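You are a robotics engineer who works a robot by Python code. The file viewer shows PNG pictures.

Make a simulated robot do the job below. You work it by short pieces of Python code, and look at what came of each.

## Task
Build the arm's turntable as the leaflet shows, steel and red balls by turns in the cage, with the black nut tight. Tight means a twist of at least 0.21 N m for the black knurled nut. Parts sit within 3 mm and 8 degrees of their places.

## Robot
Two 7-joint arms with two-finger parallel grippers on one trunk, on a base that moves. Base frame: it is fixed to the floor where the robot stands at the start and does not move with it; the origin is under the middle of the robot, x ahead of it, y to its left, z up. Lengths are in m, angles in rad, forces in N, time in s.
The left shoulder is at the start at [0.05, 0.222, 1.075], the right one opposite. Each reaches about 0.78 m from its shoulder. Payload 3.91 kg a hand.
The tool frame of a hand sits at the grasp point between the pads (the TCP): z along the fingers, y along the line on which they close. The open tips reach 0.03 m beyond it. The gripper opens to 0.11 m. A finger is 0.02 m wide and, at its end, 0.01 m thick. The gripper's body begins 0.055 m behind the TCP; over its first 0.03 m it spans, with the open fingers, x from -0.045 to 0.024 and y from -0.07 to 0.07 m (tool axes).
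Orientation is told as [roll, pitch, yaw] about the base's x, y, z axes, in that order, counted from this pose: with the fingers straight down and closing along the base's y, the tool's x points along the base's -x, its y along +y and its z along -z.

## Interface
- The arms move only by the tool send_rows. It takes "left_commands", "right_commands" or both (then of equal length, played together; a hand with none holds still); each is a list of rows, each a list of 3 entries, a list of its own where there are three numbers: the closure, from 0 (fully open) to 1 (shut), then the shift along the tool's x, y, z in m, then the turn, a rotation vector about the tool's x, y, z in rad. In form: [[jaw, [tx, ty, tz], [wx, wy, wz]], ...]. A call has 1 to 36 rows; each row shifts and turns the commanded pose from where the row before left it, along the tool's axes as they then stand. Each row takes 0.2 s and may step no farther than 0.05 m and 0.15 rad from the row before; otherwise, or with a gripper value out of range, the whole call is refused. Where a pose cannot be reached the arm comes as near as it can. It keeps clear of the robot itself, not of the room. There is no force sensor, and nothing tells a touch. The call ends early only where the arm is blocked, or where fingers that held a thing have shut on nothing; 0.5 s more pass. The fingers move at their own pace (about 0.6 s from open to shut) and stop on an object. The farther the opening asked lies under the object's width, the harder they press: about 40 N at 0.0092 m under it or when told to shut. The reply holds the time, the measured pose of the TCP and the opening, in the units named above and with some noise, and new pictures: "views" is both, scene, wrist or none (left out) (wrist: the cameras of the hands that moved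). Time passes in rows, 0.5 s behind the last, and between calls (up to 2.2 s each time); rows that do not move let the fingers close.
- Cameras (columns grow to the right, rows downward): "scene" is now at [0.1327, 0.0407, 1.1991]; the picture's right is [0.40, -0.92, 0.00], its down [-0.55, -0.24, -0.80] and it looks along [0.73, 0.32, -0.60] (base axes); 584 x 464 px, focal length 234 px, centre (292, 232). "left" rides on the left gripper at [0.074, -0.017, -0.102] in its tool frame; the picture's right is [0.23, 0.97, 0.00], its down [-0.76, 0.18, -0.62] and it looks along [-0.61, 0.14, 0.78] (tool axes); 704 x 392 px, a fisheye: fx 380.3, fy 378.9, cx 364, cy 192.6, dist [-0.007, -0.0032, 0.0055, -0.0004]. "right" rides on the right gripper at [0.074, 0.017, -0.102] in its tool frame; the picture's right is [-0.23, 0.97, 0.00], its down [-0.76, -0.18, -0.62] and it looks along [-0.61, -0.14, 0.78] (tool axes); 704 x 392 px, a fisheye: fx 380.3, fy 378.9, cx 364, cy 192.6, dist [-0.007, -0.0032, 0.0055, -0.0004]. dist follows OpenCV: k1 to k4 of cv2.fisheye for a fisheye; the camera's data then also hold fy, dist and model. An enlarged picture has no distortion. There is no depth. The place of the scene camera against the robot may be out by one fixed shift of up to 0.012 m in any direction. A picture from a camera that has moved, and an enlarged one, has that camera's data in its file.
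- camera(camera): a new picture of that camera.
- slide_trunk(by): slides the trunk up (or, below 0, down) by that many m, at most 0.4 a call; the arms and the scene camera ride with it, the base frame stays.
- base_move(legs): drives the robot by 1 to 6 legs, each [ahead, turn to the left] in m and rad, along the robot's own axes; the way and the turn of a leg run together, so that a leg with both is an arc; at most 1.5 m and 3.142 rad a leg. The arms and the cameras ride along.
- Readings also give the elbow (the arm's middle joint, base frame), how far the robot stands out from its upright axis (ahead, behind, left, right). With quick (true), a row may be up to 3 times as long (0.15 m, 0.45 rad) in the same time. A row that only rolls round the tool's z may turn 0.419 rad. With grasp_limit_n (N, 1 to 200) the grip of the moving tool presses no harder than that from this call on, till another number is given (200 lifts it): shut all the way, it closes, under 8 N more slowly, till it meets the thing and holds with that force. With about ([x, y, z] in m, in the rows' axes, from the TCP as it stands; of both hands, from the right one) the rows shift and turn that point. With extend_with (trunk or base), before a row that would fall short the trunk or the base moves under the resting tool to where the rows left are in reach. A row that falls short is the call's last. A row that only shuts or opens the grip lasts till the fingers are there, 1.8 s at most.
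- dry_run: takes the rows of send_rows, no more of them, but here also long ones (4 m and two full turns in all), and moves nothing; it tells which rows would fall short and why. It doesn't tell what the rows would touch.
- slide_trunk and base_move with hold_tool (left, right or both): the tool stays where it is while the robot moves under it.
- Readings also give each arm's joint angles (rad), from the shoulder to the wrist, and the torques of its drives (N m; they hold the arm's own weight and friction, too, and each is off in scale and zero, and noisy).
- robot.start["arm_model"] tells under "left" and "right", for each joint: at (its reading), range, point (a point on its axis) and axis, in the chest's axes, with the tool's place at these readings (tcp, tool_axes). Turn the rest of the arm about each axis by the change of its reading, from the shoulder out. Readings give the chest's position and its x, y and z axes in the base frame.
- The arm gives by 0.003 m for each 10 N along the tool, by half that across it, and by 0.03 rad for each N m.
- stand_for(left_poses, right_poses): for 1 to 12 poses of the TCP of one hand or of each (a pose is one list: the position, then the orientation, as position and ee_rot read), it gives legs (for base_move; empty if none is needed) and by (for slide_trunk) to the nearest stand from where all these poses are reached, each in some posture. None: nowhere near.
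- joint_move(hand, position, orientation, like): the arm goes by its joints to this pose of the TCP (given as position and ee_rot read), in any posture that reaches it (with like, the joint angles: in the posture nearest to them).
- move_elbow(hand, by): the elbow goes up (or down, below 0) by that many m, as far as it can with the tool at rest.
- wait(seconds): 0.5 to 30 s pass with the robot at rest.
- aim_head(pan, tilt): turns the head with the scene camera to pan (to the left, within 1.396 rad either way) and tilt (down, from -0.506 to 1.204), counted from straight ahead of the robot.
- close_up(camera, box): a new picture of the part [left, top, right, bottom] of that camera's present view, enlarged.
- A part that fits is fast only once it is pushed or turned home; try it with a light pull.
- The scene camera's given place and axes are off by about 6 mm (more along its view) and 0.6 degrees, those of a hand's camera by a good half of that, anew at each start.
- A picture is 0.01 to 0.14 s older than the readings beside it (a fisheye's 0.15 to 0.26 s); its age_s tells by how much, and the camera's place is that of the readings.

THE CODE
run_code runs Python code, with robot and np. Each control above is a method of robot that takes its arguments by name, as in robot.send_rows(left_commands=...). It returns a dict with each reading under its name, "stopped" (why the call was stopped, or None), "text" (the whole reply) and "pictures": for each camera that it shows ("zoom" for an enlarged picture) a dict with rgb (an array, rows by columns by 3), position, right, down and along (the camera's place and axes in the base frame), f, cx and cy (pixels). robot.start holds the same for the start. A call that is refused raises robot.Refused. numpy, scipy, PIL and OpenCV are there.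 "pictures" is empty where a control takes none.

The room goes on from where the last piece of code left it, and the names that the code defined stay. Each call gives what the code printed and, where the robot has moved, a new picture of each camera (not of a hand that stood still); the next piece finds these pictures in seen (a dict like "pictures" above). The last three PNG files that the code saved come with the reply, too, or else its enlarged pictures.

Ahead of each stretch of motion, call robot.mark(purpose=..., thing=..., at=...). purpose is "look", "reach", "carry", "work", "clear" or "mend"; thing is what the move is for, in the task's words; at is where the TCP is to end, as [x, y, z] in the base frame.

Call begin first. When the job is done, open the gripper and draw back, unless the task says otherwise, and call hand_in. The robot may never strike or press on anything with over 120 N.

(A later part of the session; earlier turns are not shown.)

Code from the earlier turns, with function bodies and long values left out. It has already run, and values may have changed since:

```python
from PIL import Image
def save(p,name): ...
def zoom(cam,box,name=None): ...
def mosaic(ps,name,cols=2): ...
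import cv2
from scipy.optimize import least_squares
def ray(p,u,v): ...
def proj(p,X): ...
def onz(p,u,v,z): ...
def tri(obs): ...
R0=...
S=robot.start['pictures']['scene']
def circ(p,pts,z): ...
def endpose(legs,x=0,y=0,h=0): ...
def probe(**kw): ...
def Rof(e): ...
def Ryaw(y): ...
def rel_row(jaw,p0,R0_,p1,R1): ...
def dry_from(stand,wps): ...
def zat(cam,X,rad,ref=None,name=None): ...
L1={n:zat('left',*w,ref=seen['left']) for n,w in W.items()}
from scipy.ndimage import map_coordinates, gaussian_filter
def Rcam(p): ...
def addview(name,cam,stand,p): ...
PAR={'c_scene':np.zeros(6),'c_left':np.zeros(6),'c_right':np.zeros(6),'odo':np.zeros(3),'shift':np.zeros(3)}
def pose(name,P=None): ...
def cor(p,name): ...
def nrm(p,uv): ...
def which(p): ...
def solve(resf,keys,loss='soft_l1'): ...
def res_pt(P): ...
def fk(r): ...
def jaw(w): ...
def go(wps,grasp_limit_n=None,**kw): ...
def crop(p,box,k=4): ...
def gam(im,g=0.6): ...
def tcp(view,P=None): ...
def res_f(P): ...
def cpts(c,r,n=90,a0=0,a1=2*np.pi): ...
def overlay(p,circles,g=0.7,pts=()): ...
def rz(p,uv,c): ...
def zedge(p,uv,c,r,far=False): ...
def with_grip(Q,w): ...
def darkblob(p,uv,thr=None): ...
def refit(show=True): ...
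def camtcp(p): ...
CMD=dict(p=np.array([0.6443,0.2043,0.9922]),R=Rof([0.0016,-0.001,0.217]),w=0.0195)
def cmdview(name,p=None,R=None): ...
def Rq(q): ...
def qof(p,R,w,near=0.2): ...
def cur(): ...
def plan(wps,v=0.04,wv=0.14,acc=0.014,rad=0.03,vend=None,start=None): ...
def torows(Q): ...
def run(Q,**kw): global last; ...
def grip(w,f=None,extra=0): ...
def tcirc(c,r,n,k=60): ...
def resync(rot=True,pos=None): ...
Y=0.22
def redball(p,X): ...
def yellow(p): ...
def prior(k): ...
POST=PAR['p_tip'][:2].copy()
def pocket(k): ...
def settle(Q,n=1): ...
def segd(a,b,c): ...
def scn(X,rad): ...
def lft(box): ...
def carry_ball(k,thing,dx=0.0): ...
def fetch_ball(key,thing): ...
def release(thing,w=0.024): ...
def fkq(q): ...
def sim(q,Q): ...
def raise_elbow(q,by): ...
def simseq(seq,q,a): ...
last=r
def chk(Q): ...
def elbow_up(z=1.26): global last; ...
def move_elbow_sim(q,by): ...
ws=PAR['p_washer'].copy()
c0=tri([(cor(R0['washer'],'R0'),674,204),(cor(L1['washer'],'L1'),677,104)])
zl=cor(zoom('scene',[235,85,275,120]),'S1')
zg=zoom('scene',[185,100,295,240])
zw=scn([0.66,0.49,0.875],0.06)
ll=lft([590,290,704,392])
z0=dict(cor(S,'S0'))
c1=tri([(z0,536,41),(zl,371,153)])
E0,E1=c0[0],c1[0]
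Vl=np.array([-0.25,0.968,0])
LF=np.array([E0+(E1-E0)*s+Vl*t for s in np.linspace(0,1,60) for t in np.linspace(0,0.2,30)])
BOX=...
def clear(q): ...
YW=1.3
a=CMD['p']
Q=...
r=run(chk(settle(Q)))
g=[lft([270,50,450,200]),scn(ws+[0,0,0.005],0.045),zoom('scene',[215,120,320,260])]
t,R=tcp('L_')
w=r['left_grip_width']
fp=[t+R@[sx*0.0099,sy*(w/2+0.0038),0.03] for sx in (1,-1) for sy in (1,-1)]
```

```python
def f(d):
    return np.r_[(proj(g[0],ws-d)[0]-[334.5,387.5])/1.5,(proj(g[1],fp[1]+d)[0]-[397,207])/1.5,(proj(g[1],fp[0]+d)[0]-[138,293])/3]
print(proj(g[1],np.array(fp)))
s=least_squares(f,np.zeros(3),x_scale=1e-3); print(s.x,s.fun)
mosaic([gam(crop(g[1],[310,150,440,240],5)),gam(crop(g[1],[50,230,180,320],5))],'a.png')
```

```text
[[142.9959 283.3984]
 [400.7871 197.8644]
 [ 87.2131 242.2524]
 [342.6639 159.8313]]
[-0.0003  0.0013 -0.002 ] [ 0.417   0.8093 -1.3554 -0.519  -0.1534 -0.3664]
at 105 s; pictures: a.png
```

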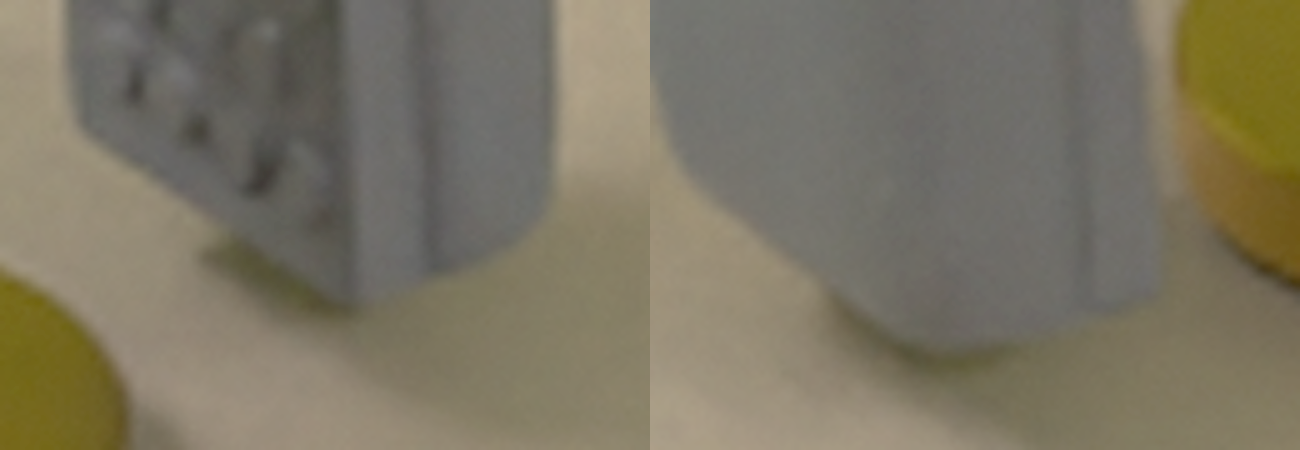

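```python
r=run(with_grip(settle(plan([[ws[0]+0.0003,ws[1]-0.001,0.9006,YW,0.048]],v=0.01,acc=0.004)),0))
g=[lft([270,50,450,200]),scn(ws+[0,0,0.005],0.04)]; gw0=g[0]
t,R=tcp('L_')
mosaic([overlay(g[0],[(t+R@[0,0,0.0265],0.017),(t+R@[0,0,0.0265],0.005)]),gam(g[1]['rgb'])],'a.png')
```

```text
t 106.9 n 5 cmd [0.6725 0.4593 0.9006] 1.3 w 0.0322 | err read [-0.4  0.4 -0.9] cam [ 0.1  0.1 -0.8] fk [-0.8  0.4 -0.2] rot [ 4.8 -1.3  2. ] [ 3.1 -2.7  2.6] 
   q [-0.136, 1.649, 0.047, 1.018, -1.463, 1.536, -1.932] tau [5.07, 11.47, 6.18, -0.14, 0.47, -0.09, 0.01] chest z 1.0769
at 107 s; pictures: scene, left, a.png
```

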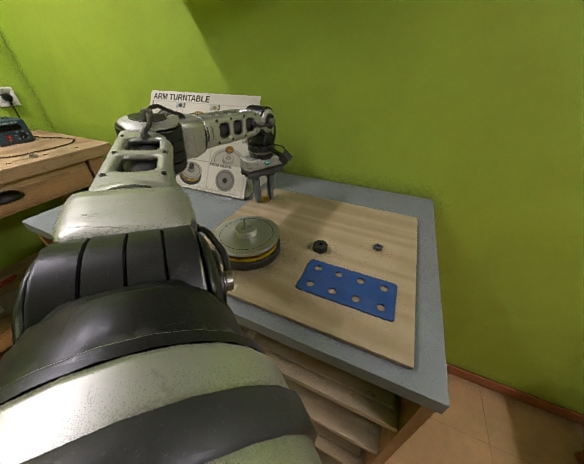

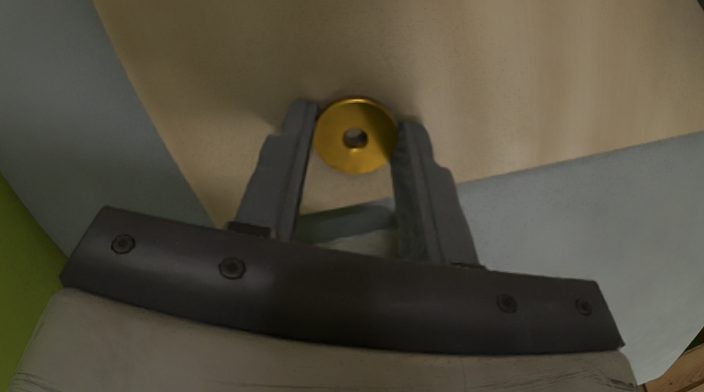

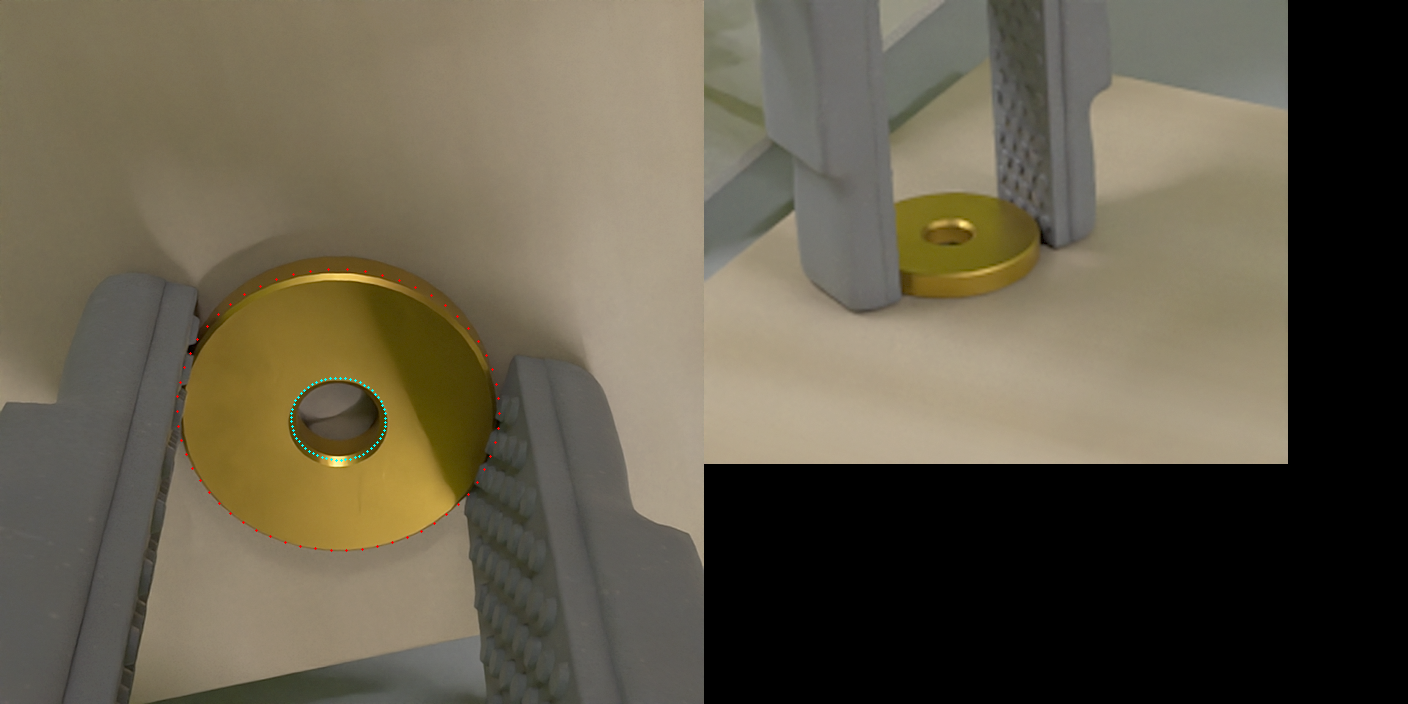

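```python
a=CMD['p']; robot.mark(purpose='carry',thing='washer',at=[*POST,0.958])
Q=plan([[a[0],a[1]-0.002,0.935,YW,0],[0.6,0.39,0.995,YW,0],[*POST,1.005,YW,0],[*POST,0.9795,YW,0]],rad=0.018,v=0.03,acc=0.007,vend=0.005)
print(min(clear(q) for q in Q))
r=run(chk(settle(Q)))
def look_stud(zt,rr,rh):
    g=[lft([270,40,450,190]),scn([*POST,0.94],0.035)]
    t,R=tcp('L_'); w=last['left_grip_width']
    fp=[t+R@[0.0099,sy*(w/2+0.0038),0.03] for sy in (1,-1)]
    mosaic([overlay(p,[(t+R@[0,0,zt],rr),(t+R@[0,0,zt],rh),([*POST,0.9255],0.0213),(PAR['p_tip'],0.0028)],pts=fp) for p in g],'a.png')
    return g,fp
g,fp=look_stud(0.0265,0.017,0.005); gh=lft([330,110,380,160]); save(gh,'b.png')
```

```text
0.027120500661932435
t 110.4 n 16 cmd [0.48   0.3335 0.9795] 1.3 w 0.0322 | err read [-0.2 -0.8 -0.9] cam [ 0.  -0.6 -1. ] fk [ 0.1 -0.9 -0.1] rot [3.4 1.1 1. ] [ 1.8 -0.2  2.6] 
   q [0.834, 2.356, -0.927, 2.147, -1.114, 1.365, -1.477] tau [-1.08, 5.26, 6.55, -3.96, 0.03, -0.06, 0.02] chest z 1.0771
at 110 s; pictures: scene, left, a.png, b.png
```

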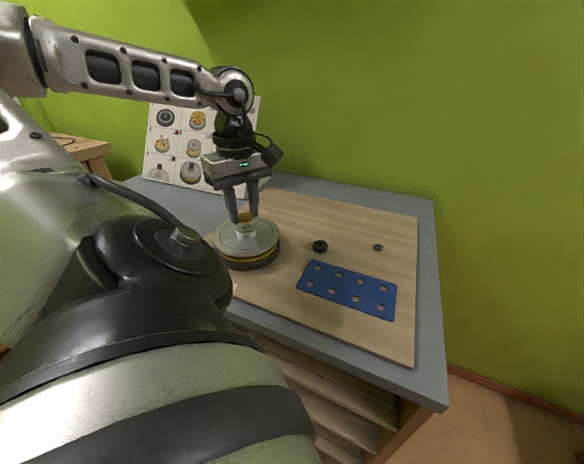

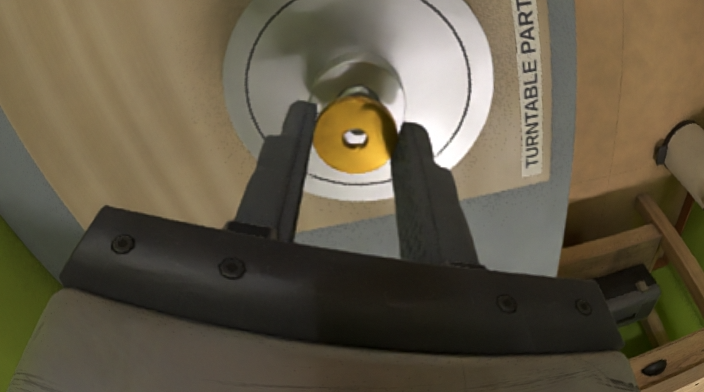

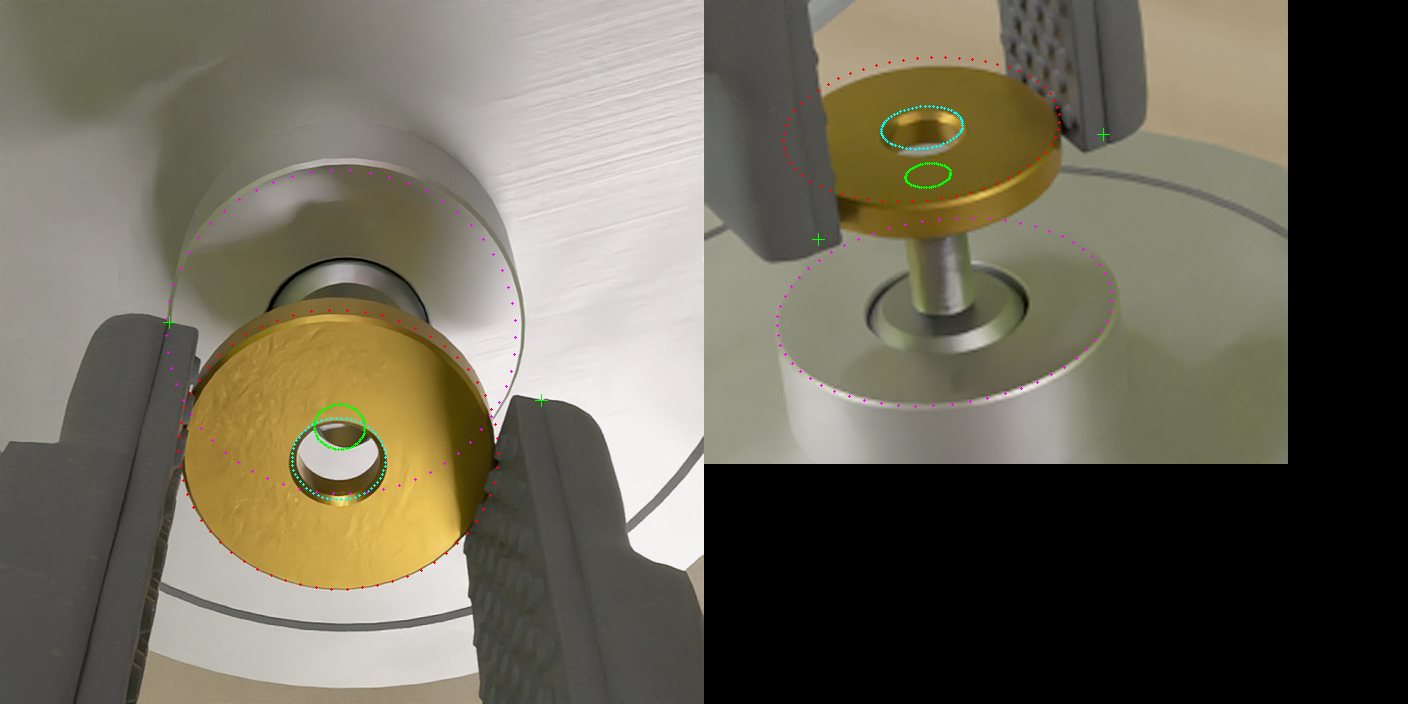

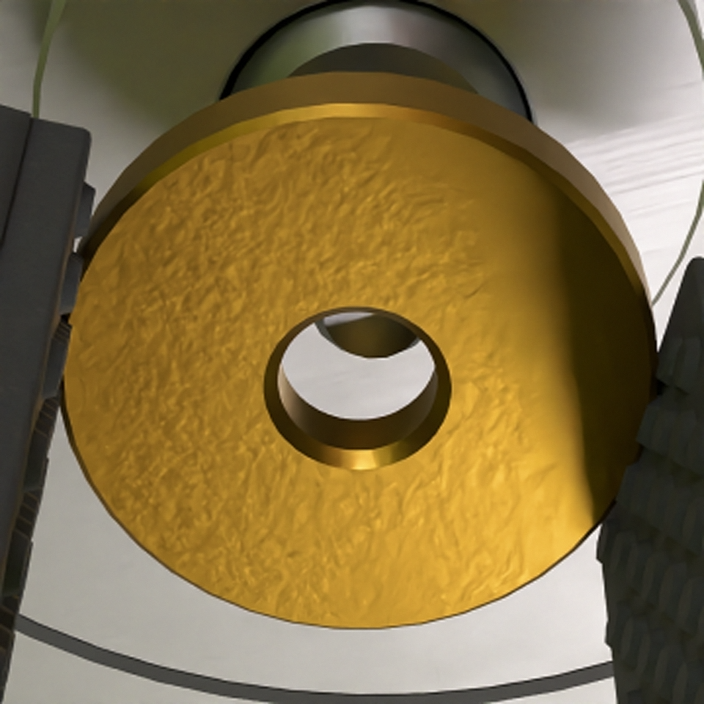

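```python
def solve_off(g,dl,ds):
    """dl, ds: pixel offset of (held hole - stud) beyond the predicted one, in left and scene close-ups"""
    X=PAR['p_tip']
    f=lambda d:np.r_[proj(g[0],X+d)[0]-proj(g[0],X)[0]-dl,proj(g[1],X+d)[0]-proj(g[1],X)[0]-ds]
    s=least_squares(f,np.zeros(3),x_scale=1e-3); print('offset mm',s.x*1000,'res',s.fun); return s.x
print(proj(g[1],[[*POST,0.9265],[*POST,0.935]]))
d=solve_off(g,[-7,7],[1,4.5])
im=overlay(g[1],[([*POST,0.9265],0.0037),([*POST,0.9265],0.0072)]); Image.fromarray(cv2.resize(im[200:380,130:350],None,fx=4,fy=4,interpolation=cv2.INTER_CUBIC)).save('a.png')
```

```text
[[240.0943 301.8438]
 [233.0159 246.984 ]]
offset mm [ 1.0254  1.5424 -1.667 ] res [-1.1921 -1.8    -2.2406 -0.8785]
at 110 s; pictures: a.png
```

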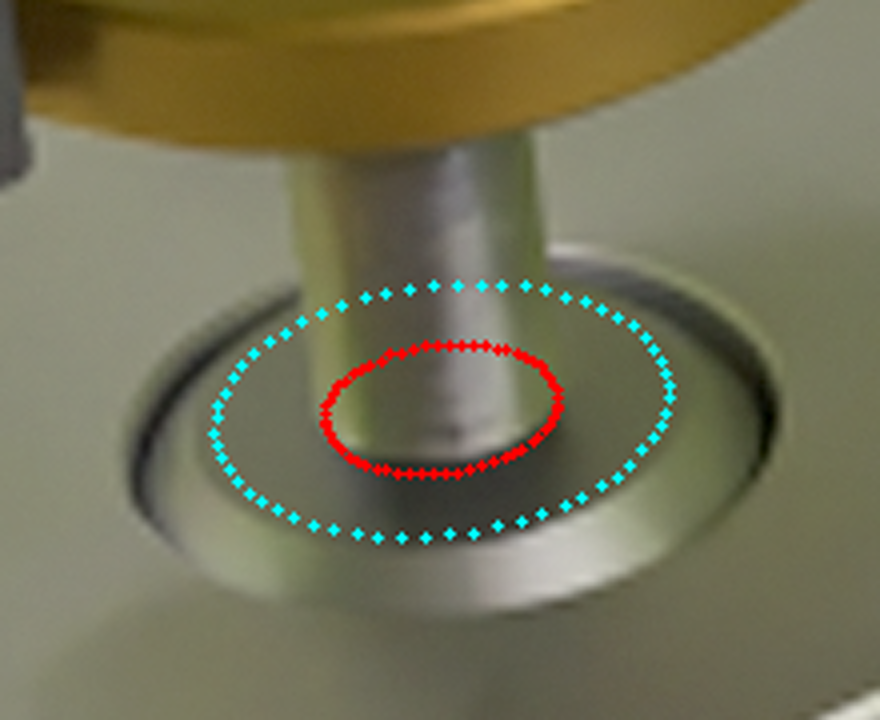

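```python
PC=POST+[-0.0008,-0.0007]
r=run(settle(plan([[*PC,0.978,YW,0],[*PC,0.9725,YW,0]],v=0.004,acc=0.002,rad=0.001)))
g,fp=look_stud(0.0265,0.017,0.005); gh=lft([330,110,380,160]); save(gh,'b.png')
```

```text
t 111.4 n 5 cmd [0.4792 0.3328 0.9725] 1.3 w 0.0322 | err read [-0.2  0.4 -1.1] cam [ 0.9 -1.1 -2.6] fk [ 0.7 -0.6 -0.3] rot [5.4 0.6 1. ] [ 1.5 -1.2  3.4] 
   q [0.834, 2.351, -0.948, 2.157, -1.129, 1.344, -1.47] tau [-0.98, 5.3, 6.37, -3.77, 0.04, -0.05, 0.05] chest z 1.0771
at 111 s; pictures: scene, left, a.png, b.png
```

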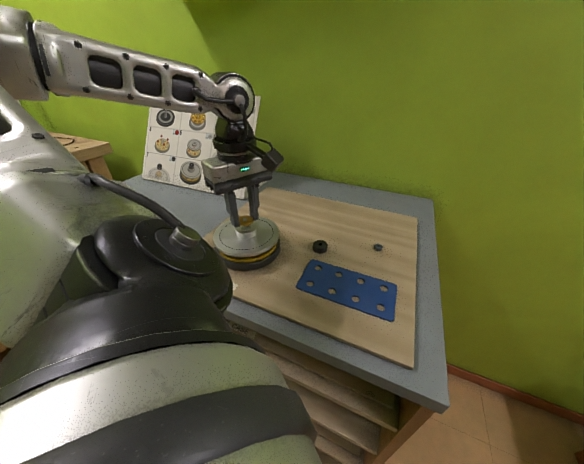

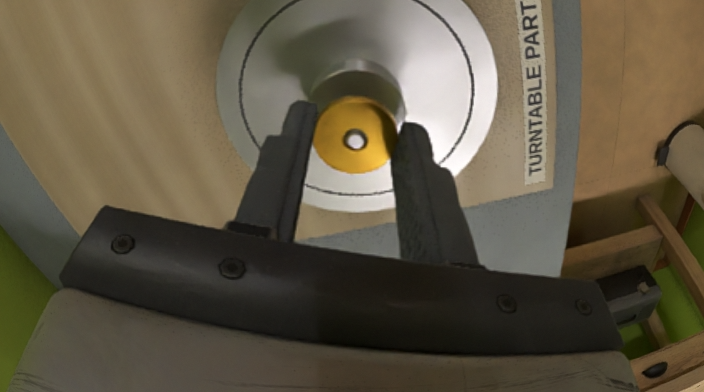

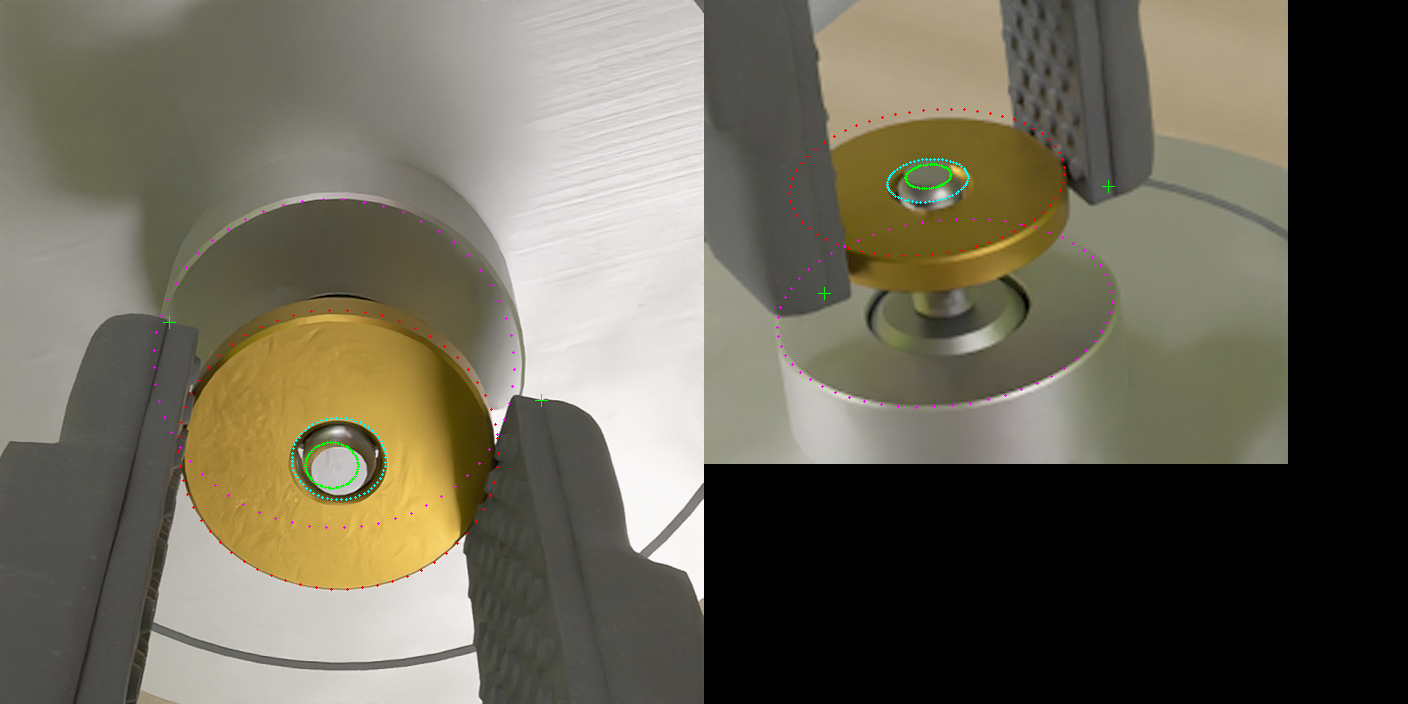

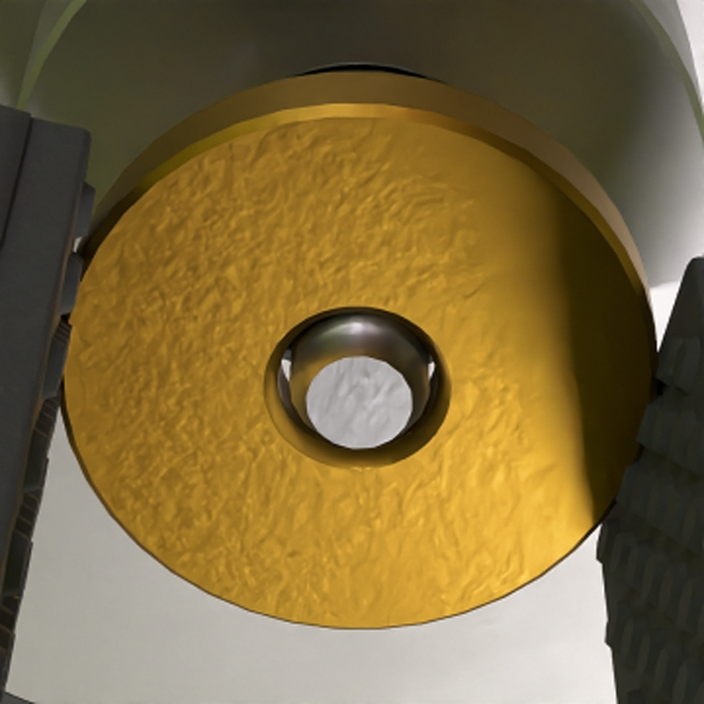

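```python
r=run(with_grip(settle(plan([[*PC,0.9588,YW,0]],v=0.007,acc=0.003)),0.048))
nt=PAR['p_nut'].copy(); YN=2.9
robot.mark(purpose='reach',thing='black nut',at=[nt[0],nt[1],0.903])
Q=plan([[*PC,1.0,YW+0.1,0.048],[nt[0]-0.01,nt[1]+0.015,0.985,YN-0.25,0.048],[nt[0],nt[1],0.94,YN,0.048],[nt[0],nt[1],0.9035,YN,0.048]],rad=0.015,vend=0.006,wv=0.145)
print(Q[:,:4])
r=run(chk(settle(Q))); print(r['left_elbow'])
g=[lft([270,60,450,210]),scn(nt,0.04),scn([*POST,0.93],0.04)]
t,R=tcp('L_'); w=r['left_grip_width']
fp=[t+R@[sx*0.0099,sy*(w/2+0.0038),0.03] for sx in (1,-1) for sy in (1,-1)]
mosaic([overlay(p,[(nt,0.0152),(nt,0.0043)],pts=fp) for p in g[:2]]+[g[2]],'a.png')
```

```text
t 113.3 n 7 cmd [0.4792 0.3328 0.9588] 1.3 w 0.0484 | err read [-0.6  0.7 -0.8] cam [ 1.5 -1.6 -1.6] fk [ 0.8 -0.1 -0.3] rot [5.4 0.6 1. ] [ 3.4 -1.6  1.9] 
   q [0.831, 2.34, -0.988, 2.171, -1.161, 1.304, -1.459] tau [-0.91, 5.37, 6.57, -3.21, 0.07, -0.02, 0.03] chest z 1.077
[[0.4792 0.3328 0.967  1.3198]
 [0.4792 0.3327 0.9884 1.3727]
 [0.4857 0.3242 0.9988 1.4969]
 [0.4953 0.3117 0.9971 1.6385]
 [0.5049 0.2991 0.9954 1.7801]
 [0.5145 0.2866 0.9937 1.9217]
 [0.5241 0.274  0.992  2.0633]
 [0.5337 0.2615 0.9903 2.2049]
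 [0.5433 0.2489 0.9886 2.3465]
 [0.5529 0.2364 0.9869 2.4882]
 [0.5621 0.2243 0.9846 2.6252]
 [0.5676 0.2165 0.9683 2.7426]
 [0.5715 0.2107 0.9509 2.8393]
 [0.5738 0.2072 0.9321 2.8966]
 [0.5739 0.207  0.9169 2.9   ]
 [0.5739 0.207  0.9074 2.9   ]
 [0.5739 0.207  0.9035 2.9   ]]
t 117.0 n 18 cmd [0.5739 0.207  0.9035] 2.9 w 0.0484 | err read [-0.4  0.5 -1.8] cam [ 1.2  1.  -2.8] fk [ 0.3 -0.  -0.7] rot [0. 0. 1.] [0.6 0.7 4.2] 
   q [-0.162, 2.286, -0.288, 2.035, -1.016, 0.904, 0.436] tau [6.24, 7.17, 5.02, -3.38, -0.05, -0.13, 0.04] chest z 1.0771
[0.3799, 0.3405, 1.2633]
at 117 s; pictures: scene, left, a.png
```

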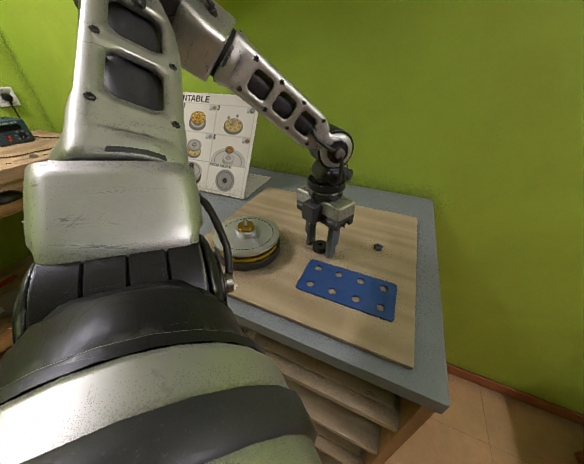

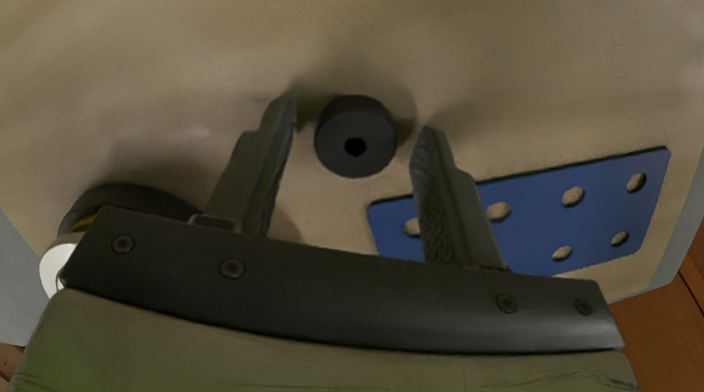

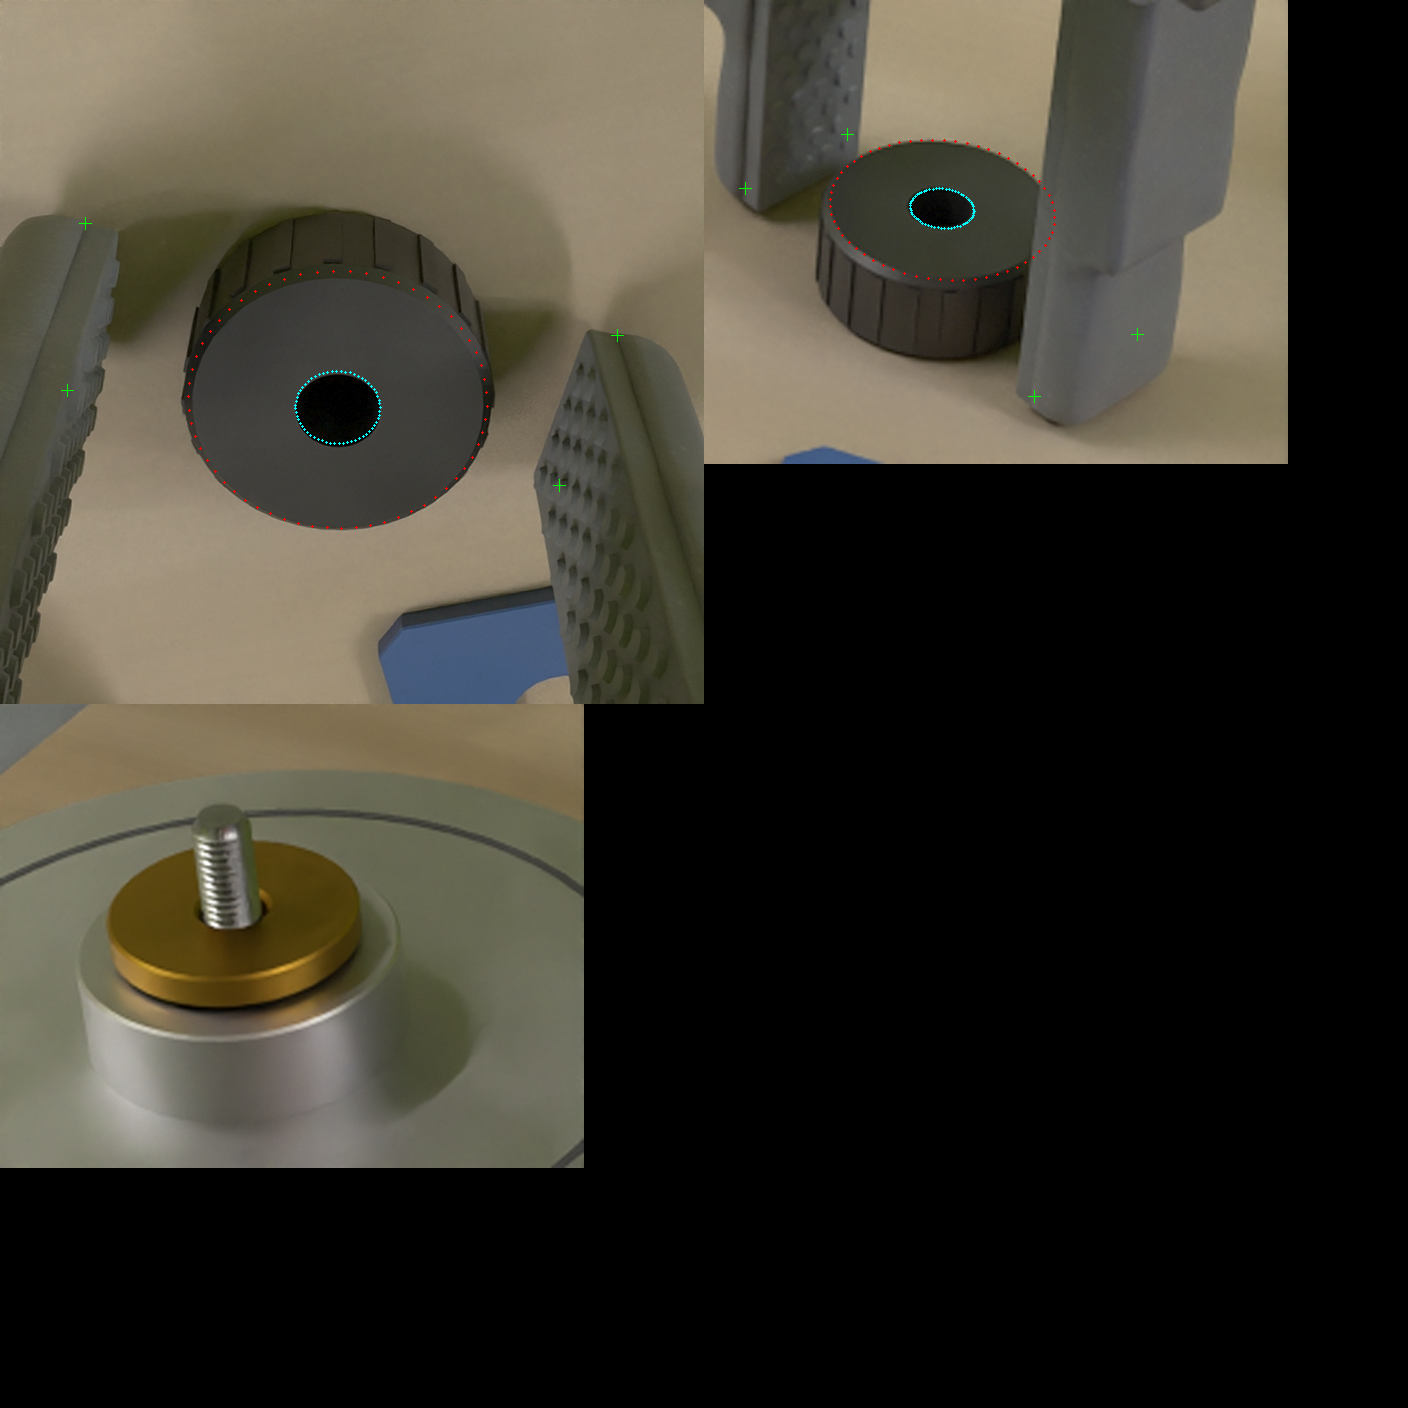

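```python
print(proj(g[1],np.array(fp)),proj(g[0],nt))
mosaic([gam(crop(g[1],[0,150,130,240],5)),gam(crop(g[1],[290,350,420,440],5))],'a.png')
hc=circ(g[0],darkblob(g[0],(338,410),14)[::3],nt[2]); print(hc,nt)
```

```text
[[433.2911 333.7822]
 [142.9519 134.4542]
 [330.3726 395.6767]
 [ 41.1856 188.366 ]] [[337.4526 407.723 ]]
(array([0.5735, 0.207 ]), np.float64(0.004230402551204559), np.float64(3.5639463158268244e-05)) [0.5739 0.207  0.8825]
at 117 s; pictures: a.png
```

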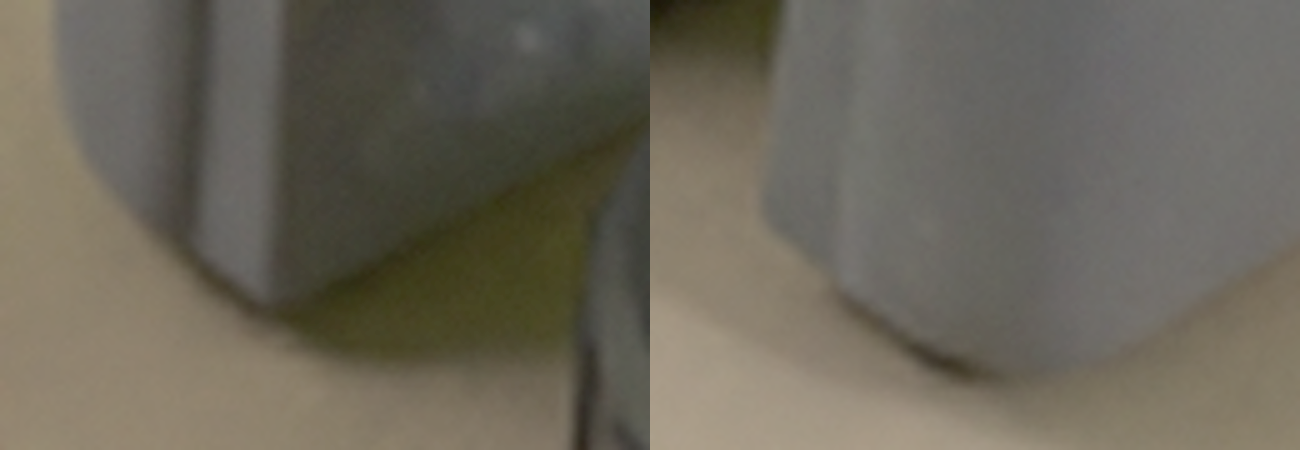

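```python
uvh=proj(g[0],np.r_[hc[0],nt[2]])[0]
f=lambda d:np.r_[proj(g[0],nt-d)[0]-uvh,proj(g[1],fp[3]+d)[0]-[36.5,199],proj(g[1],fp[2]+d)[0]-[326.5,406]]
s=least_squares(f,np.zeros(3),x_scale=1e-3); print(s.x,s.fun)
assert np.abs(s.x).max()<0.003
CMD['p']=CMD['p']+[0,0,-0.001]
r=run(with_grip(plan([[nt[0]-s.x[0],nt[1]-s.x[1],CMD['p'][2],YN,0.048]],v=0.01,acc=0.005),0))
g0=lft([270,40,450,190]); t,R=tcp('L_'); ZN=0.9035+s.x[2]-nt[2]
c=circ(g0,darkblob(g0,proj(g0,t+R@[0,0,ZN])[0],14)[::3],t[2]-ZN); print(ZN,c,R.T@(np.r_[c[0],t[2]-ZN]-t))
YS=4.5; a=CMD['p']; robot.mark(purpose='carry',thing='black nut',at=[*POST,0.975])
zs=0.946+0.003+ZN+0.0133
Q=plan([[a[0],a[1],0.94,YN+0.1,0],[0.53,0.27,1.003,3.7,0],[*POST,1.006,YS,0],[*POST,zs,YS,0]],rad=0.018,v=0.035,wv=0.147,acc=0.01,vend=0.005)
r=run(chk(settle(Q)))
g,fp=look_stud(ZN,0.0152,0.0043)
```

```text
[-0.0006  0.0001 -0.0015] [ 0.6851 -0.3054  1.1862 -0.2391 -0.2001  0.5742]
t 117.7 n 2 cmd [0.5745 0.2069 0.9025] 2.9 w 0.0306 | err read [-0.8  0.1 -0.8] cam [ 0.9  0.6 -1.8] fk [-0.4 -0.3  0.1] rot [0. 0. 1.] [0.3 0.2 3.8] 
   q [-0.164, 2.286, -0.286, 2.035, -1.016, 0.904, 0.436] tau [6.51, 6.98, 4.93, -3.37, 0.0, -0.09, -0.01] chest z 1.077
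0.01941524031771913 (array([0.5733, 0.2071]), np.float64(0.004284651197911419), np.float64(3.063805825211691e-05)) [-0.0012  0.0001  0.0194]
t 121.4 n 18 cmd [0.48   0.3335 0.9817] 4.5 w 0.0306 | err read [ 0.3  0.3 -1.5] cam [ 1.5 -0.2 -0.3] fk [ 0.4 -0.6 -0.1] rot [ 0.8 -1.2 -2.8] [ 1.   0.6 -2.5] 
   q [0.857, 2.346, -0.925, 2.143, -1.121, 1.389, 1.728] tau [-1.15, 5.45, 6.48, -3.23, 0.01, -0.07, 0.06] chest z 1.0769
at 121 s; pictures: scene, left, a.png
```

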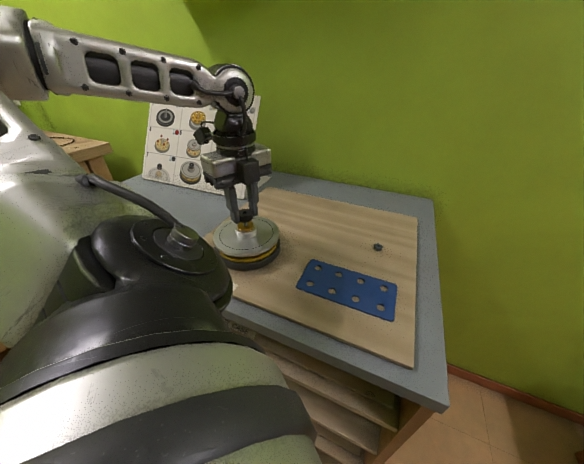

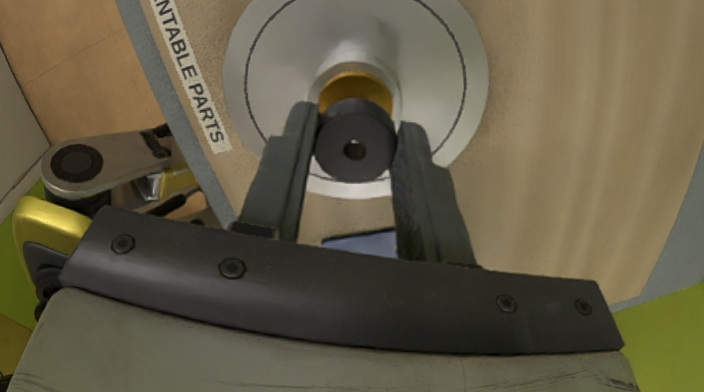

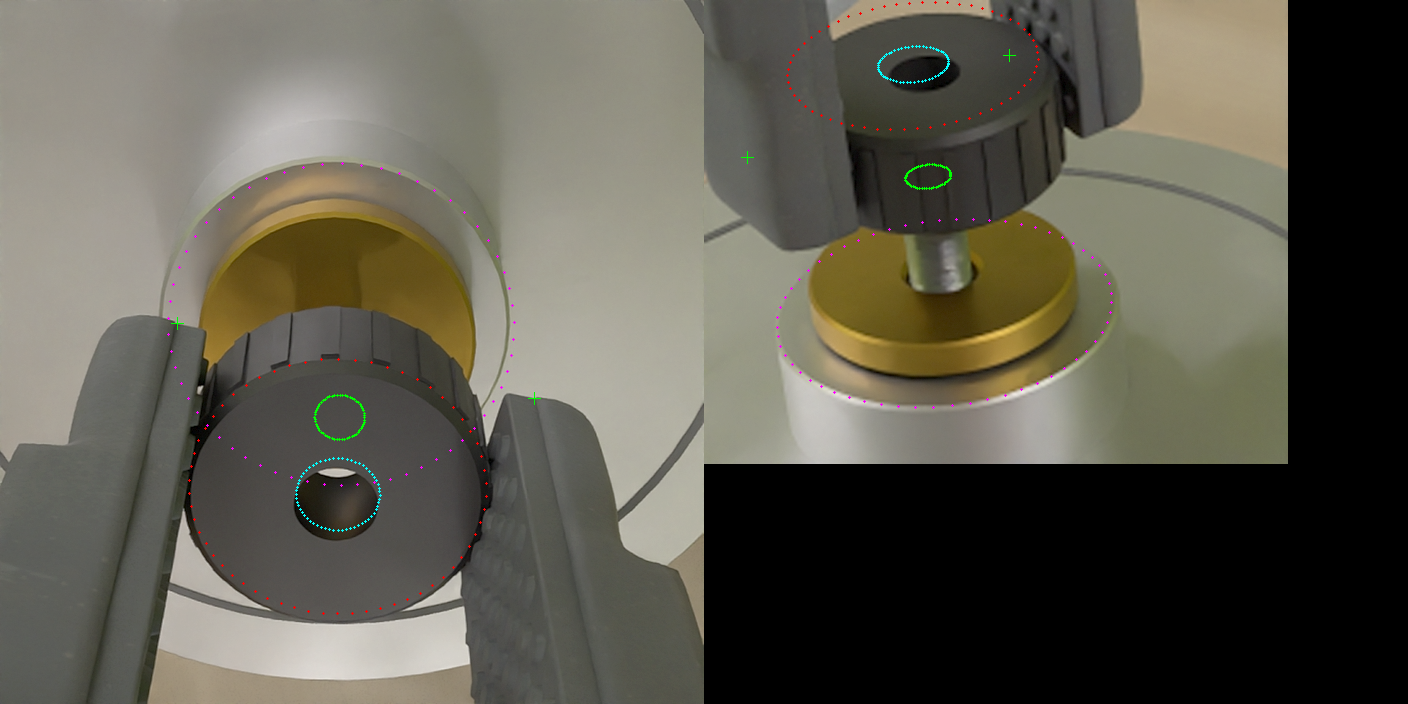

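```python
t,R=tcp('L_'); w=last['left_grip_width']
fq=[t+R@[-0.0099,sy*(w/2+0.0038),0.03] for sy in (1,-1)]; print(proj(g[1],np.array(fq)),g[0]['age_s'],g[1]['age_s'])
mosaic([gam(crop(g[1],[330,70,460,160],5)),gam(crop(g[1],[60,180,190,270],5)),gam(crop(g[1],[155,30,285,120],5)),gam(crop(g[1],[170,215,300,305],5))],'a.png')
```

```text
[[391.1356 116.6447]
 [125.6361 224.5766]] 0.243 0.035
at 121 s; pictures: a.png
```

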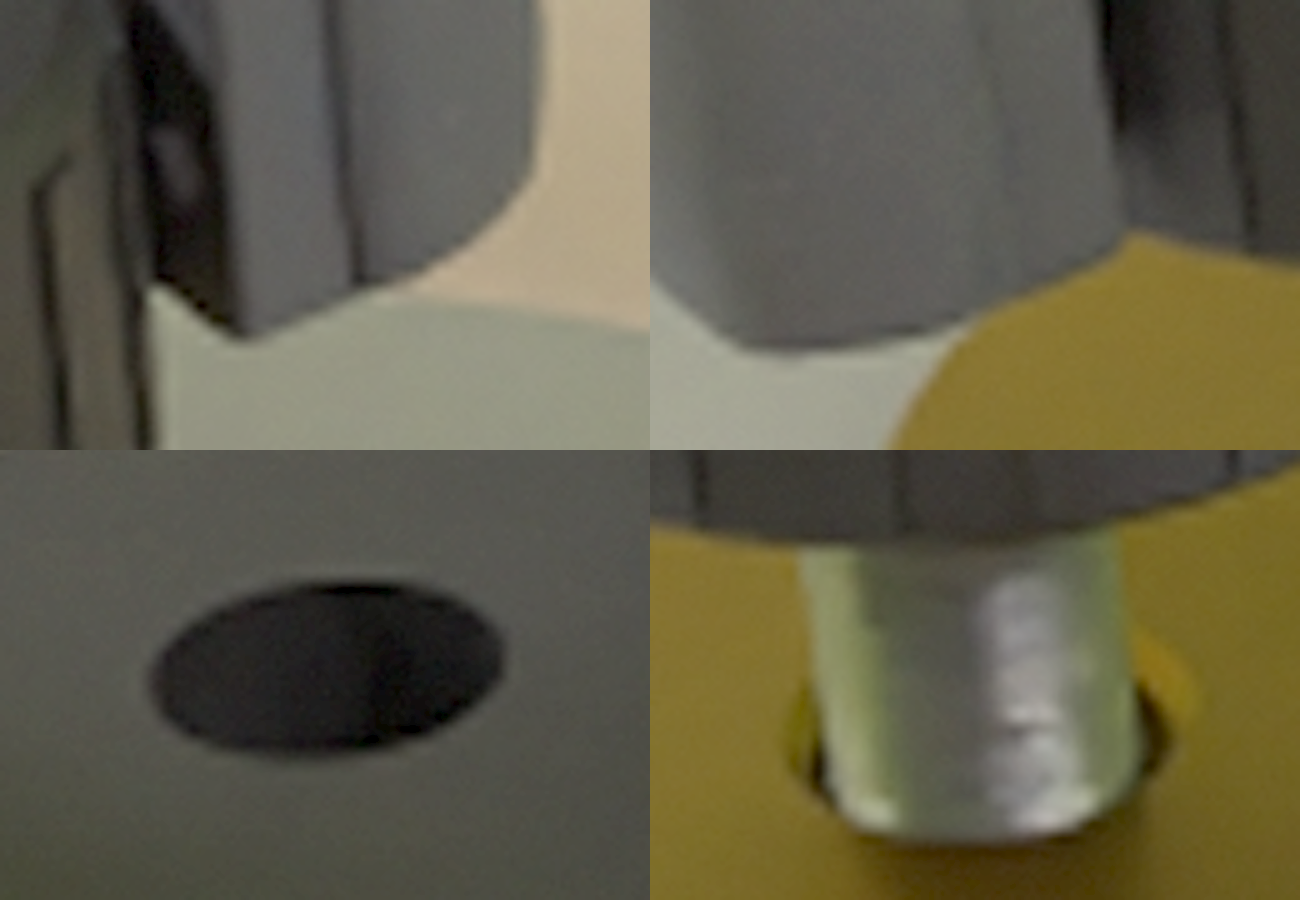

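```python
hubc=circ(g[1],[(75,325),(415,295),(215,408),(330,390),(120,385)],0.9255); print('hub scene',hubc)
hubl=circ(g[0],[(161,315),(335,157),(510,320),(210,207),(462,207)],0.9255); print('hub left',hubl)
Hc=np.r_[hubc[0],0.9255]; uvH=proj(g[0],np.r_[hubl[0],0.9255])[0]
def f(x):
    d,nn=x[:3],x[3:]; N=t+R@nn
    return np.r_[proj(g[1],fq[0]+d)[0]-[401.5,127.5],proj(g[1],fq[1]+d)[0]-[135,236.5],proj(g[1],N+d)[0]-[220.2,73.5],proj(g[0],N)[0]-[336,504.5],(proj(g[0],Hc-d)[0]-uvH)/[2,5],(d[2]+0.0007)/0.0006]
s=least_squares(f,np.r_[0,0,0,0,0,0.019],x_scale=1e-3); print(s.x*1000,s.fun.round(1))
N=t+s.x[:3]+R@s.x[3:]; print('nut top',N,'off',(N[:2]-POST)*1000)
print(proj(g[1],[[*POST,0.9305]]))
```

```text
hub scene (array([0.4804, 0.3328]), np.float64(0.02161096849939316), np.float64(0.00018825270474325808))
hub left (array([0.4794, 0.3341]), np.float64(0.02144806887923072), np.float64(8.151563394869345e-05))
[ 0.5857 -0.8798 -1.6022 -0.735  -0.0721 18.7213] [-1.   0.3  0.9 -0.5  0.8 -0.4 -0.6 -0.4  1.8  1.7 -1.5]
nut top [0.4803 0.3319 0.9614] off [ 0.3508 -1.5468]
[[236.8817 277.4317]]
at 121 s; pictures: none, as the robot has not moved
```

```python
NH=np.array([-0.0007,0,0.0187])
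PN=POST+[-0.0004,0.0014]
r=run(settle(plan([[*PN,0.9812,YS,0],[*PN,0.9755,YS,0]],v=0.003,acc=0.002,rad=0.0005)))
def nutlook(z0):
    g=[lft([290,70,420,200]),scn([*POST,0.945],0.03)]
    return g
g=nutlook(0.955)
mosaic([gam(g[0]['rgb']),overlay(g[1],[([*POST,0.9552],0.0043)])],'a.png')
```

```text
t 122.5 n 5 cmd [0.4796 0.3349 0.9755] 4.5 w 0.0306 | err read [ 0.6 -1.1 -0.6] cam [ 1.3 -0.5  0.8] fk [ 0.6 -1.3  0.5] rot [ 0.8 -1.2 -2.8] [ 0.2  0.7 -3. ] 
   q [0.857, 2.344, -0.944, 2.149, -1.133, 1.372, 1.724] tau [-1.04, 5.43, 6.59, -3.42, 0.02, -0.06, 0.05] chest z 1.0769
at 123 s; pictures: scene, left, a.png
```

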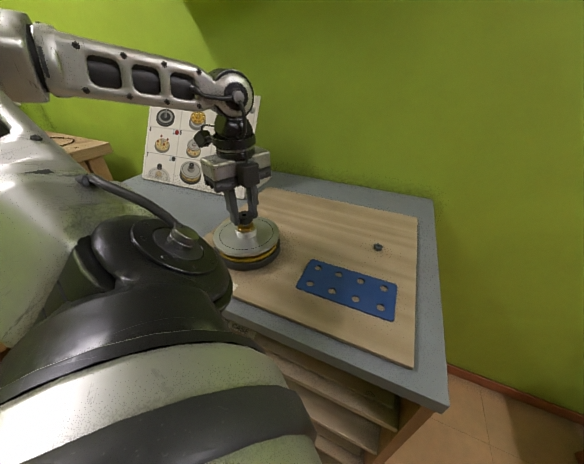

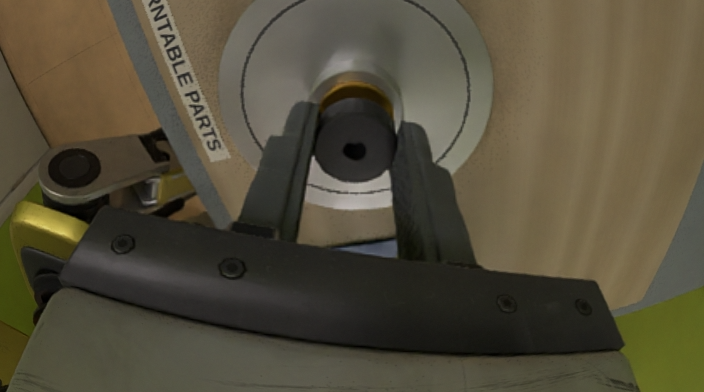

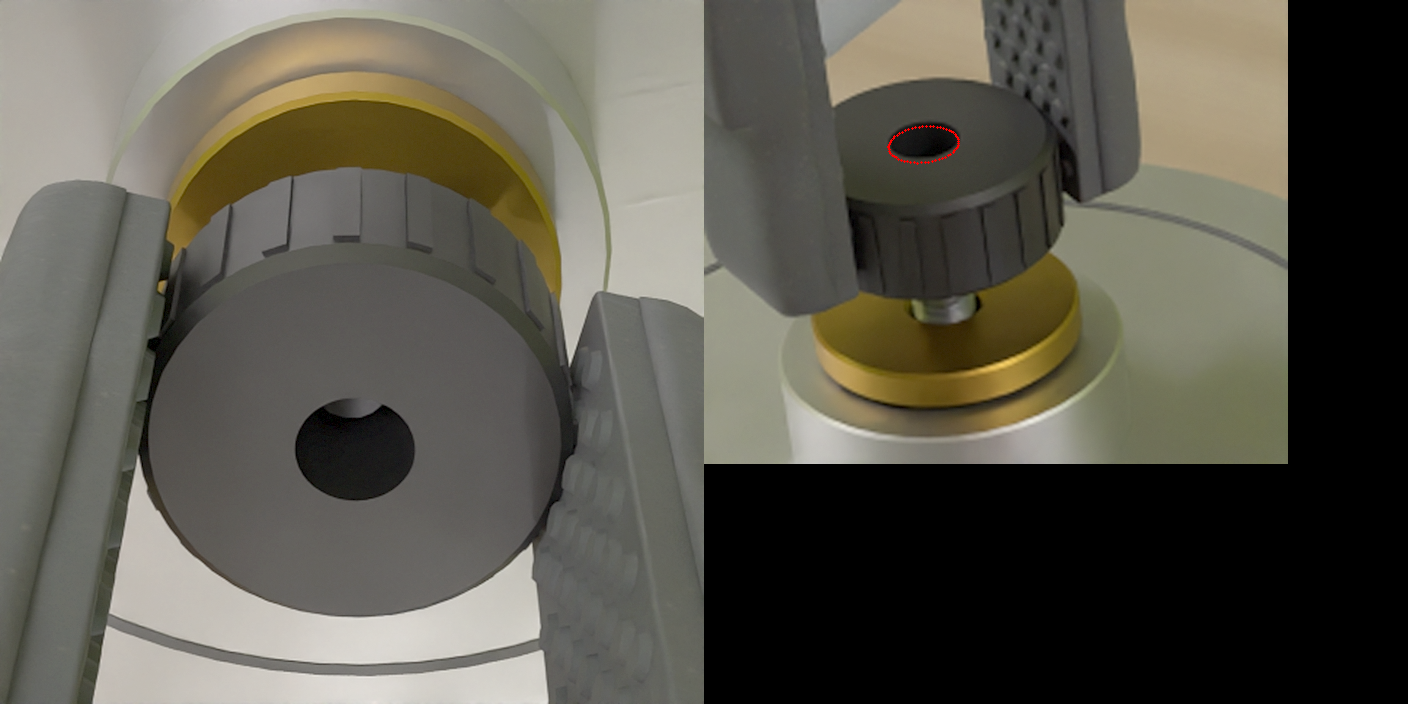

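```python
def nutz(p,z0,thr=None):
    uv=proj(p,[*POST,z0])[0]; gimg=cv2.GaussianBlur(cv2.cvtColor(p['rgb'],cv2.COLOR_RGB2GRAY).astype(float),(0,0),1.0)
    best=[]
    for z in np.arange(z0-0.006,z0+0.006,0.0001):
        for s_ in np.arange(-0.0015,0.00151,0.00025):
            c=np.array([*POST,z])+s_*np.array([0.757,-0.653,0])
            a=proj(p,cpts(c,0.0039,40)); b=proj(p,cpts(c,0.0048,40))
            best.append((np.median(map_coordinates(gimg,b.T[::-1],order=1)-map_coordinates(gimg,a.T[::-1],order=1))+np.mean(np.clip(map_coordinates(gimg,b.T[::-1],order=1)-map_coordinates(gimg,a.T[::-1],order=1),0,30)),z,s_))
    return np.round(max(best),5)
print(nutz(g[1],0.955))
r=run(settle(plan([[*PN,0.9715,YS,0]],v=0.002,acc=0.002)))
g=nutlook(0.952); z=nutz(g[1],0.953); print(z)
mosaic([gam(g[0]['rgb']),overlay(g[1],[([*POST,z[1]],0.0043)])],'a.png')
```

```text
[59.633   0.9559  0.    ]
t 123.4 n 4 cmd [0.4796 0.3349 0.9715] 4.5 w 0.0306 | err read [-0.5 -0.6 -0.8] cam [ 0.7  0.8 -0.9] fk [ 0.6 -0.9  0.6] rot [ 1.2  0.8 -2.8] [ 1.4  0.9 -3.3] 
   q [0.855, 2.342, -0.956, 2.152, -1.14, 1.36, 1.728] tau [-0.91, 5.11, 6.68, -3.69, 0.07, 0.05, 0.0] chest z 1.0769
[60.3471  0.9518  0.    ]
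at 123 s; pictures: scene, left, a.png
```

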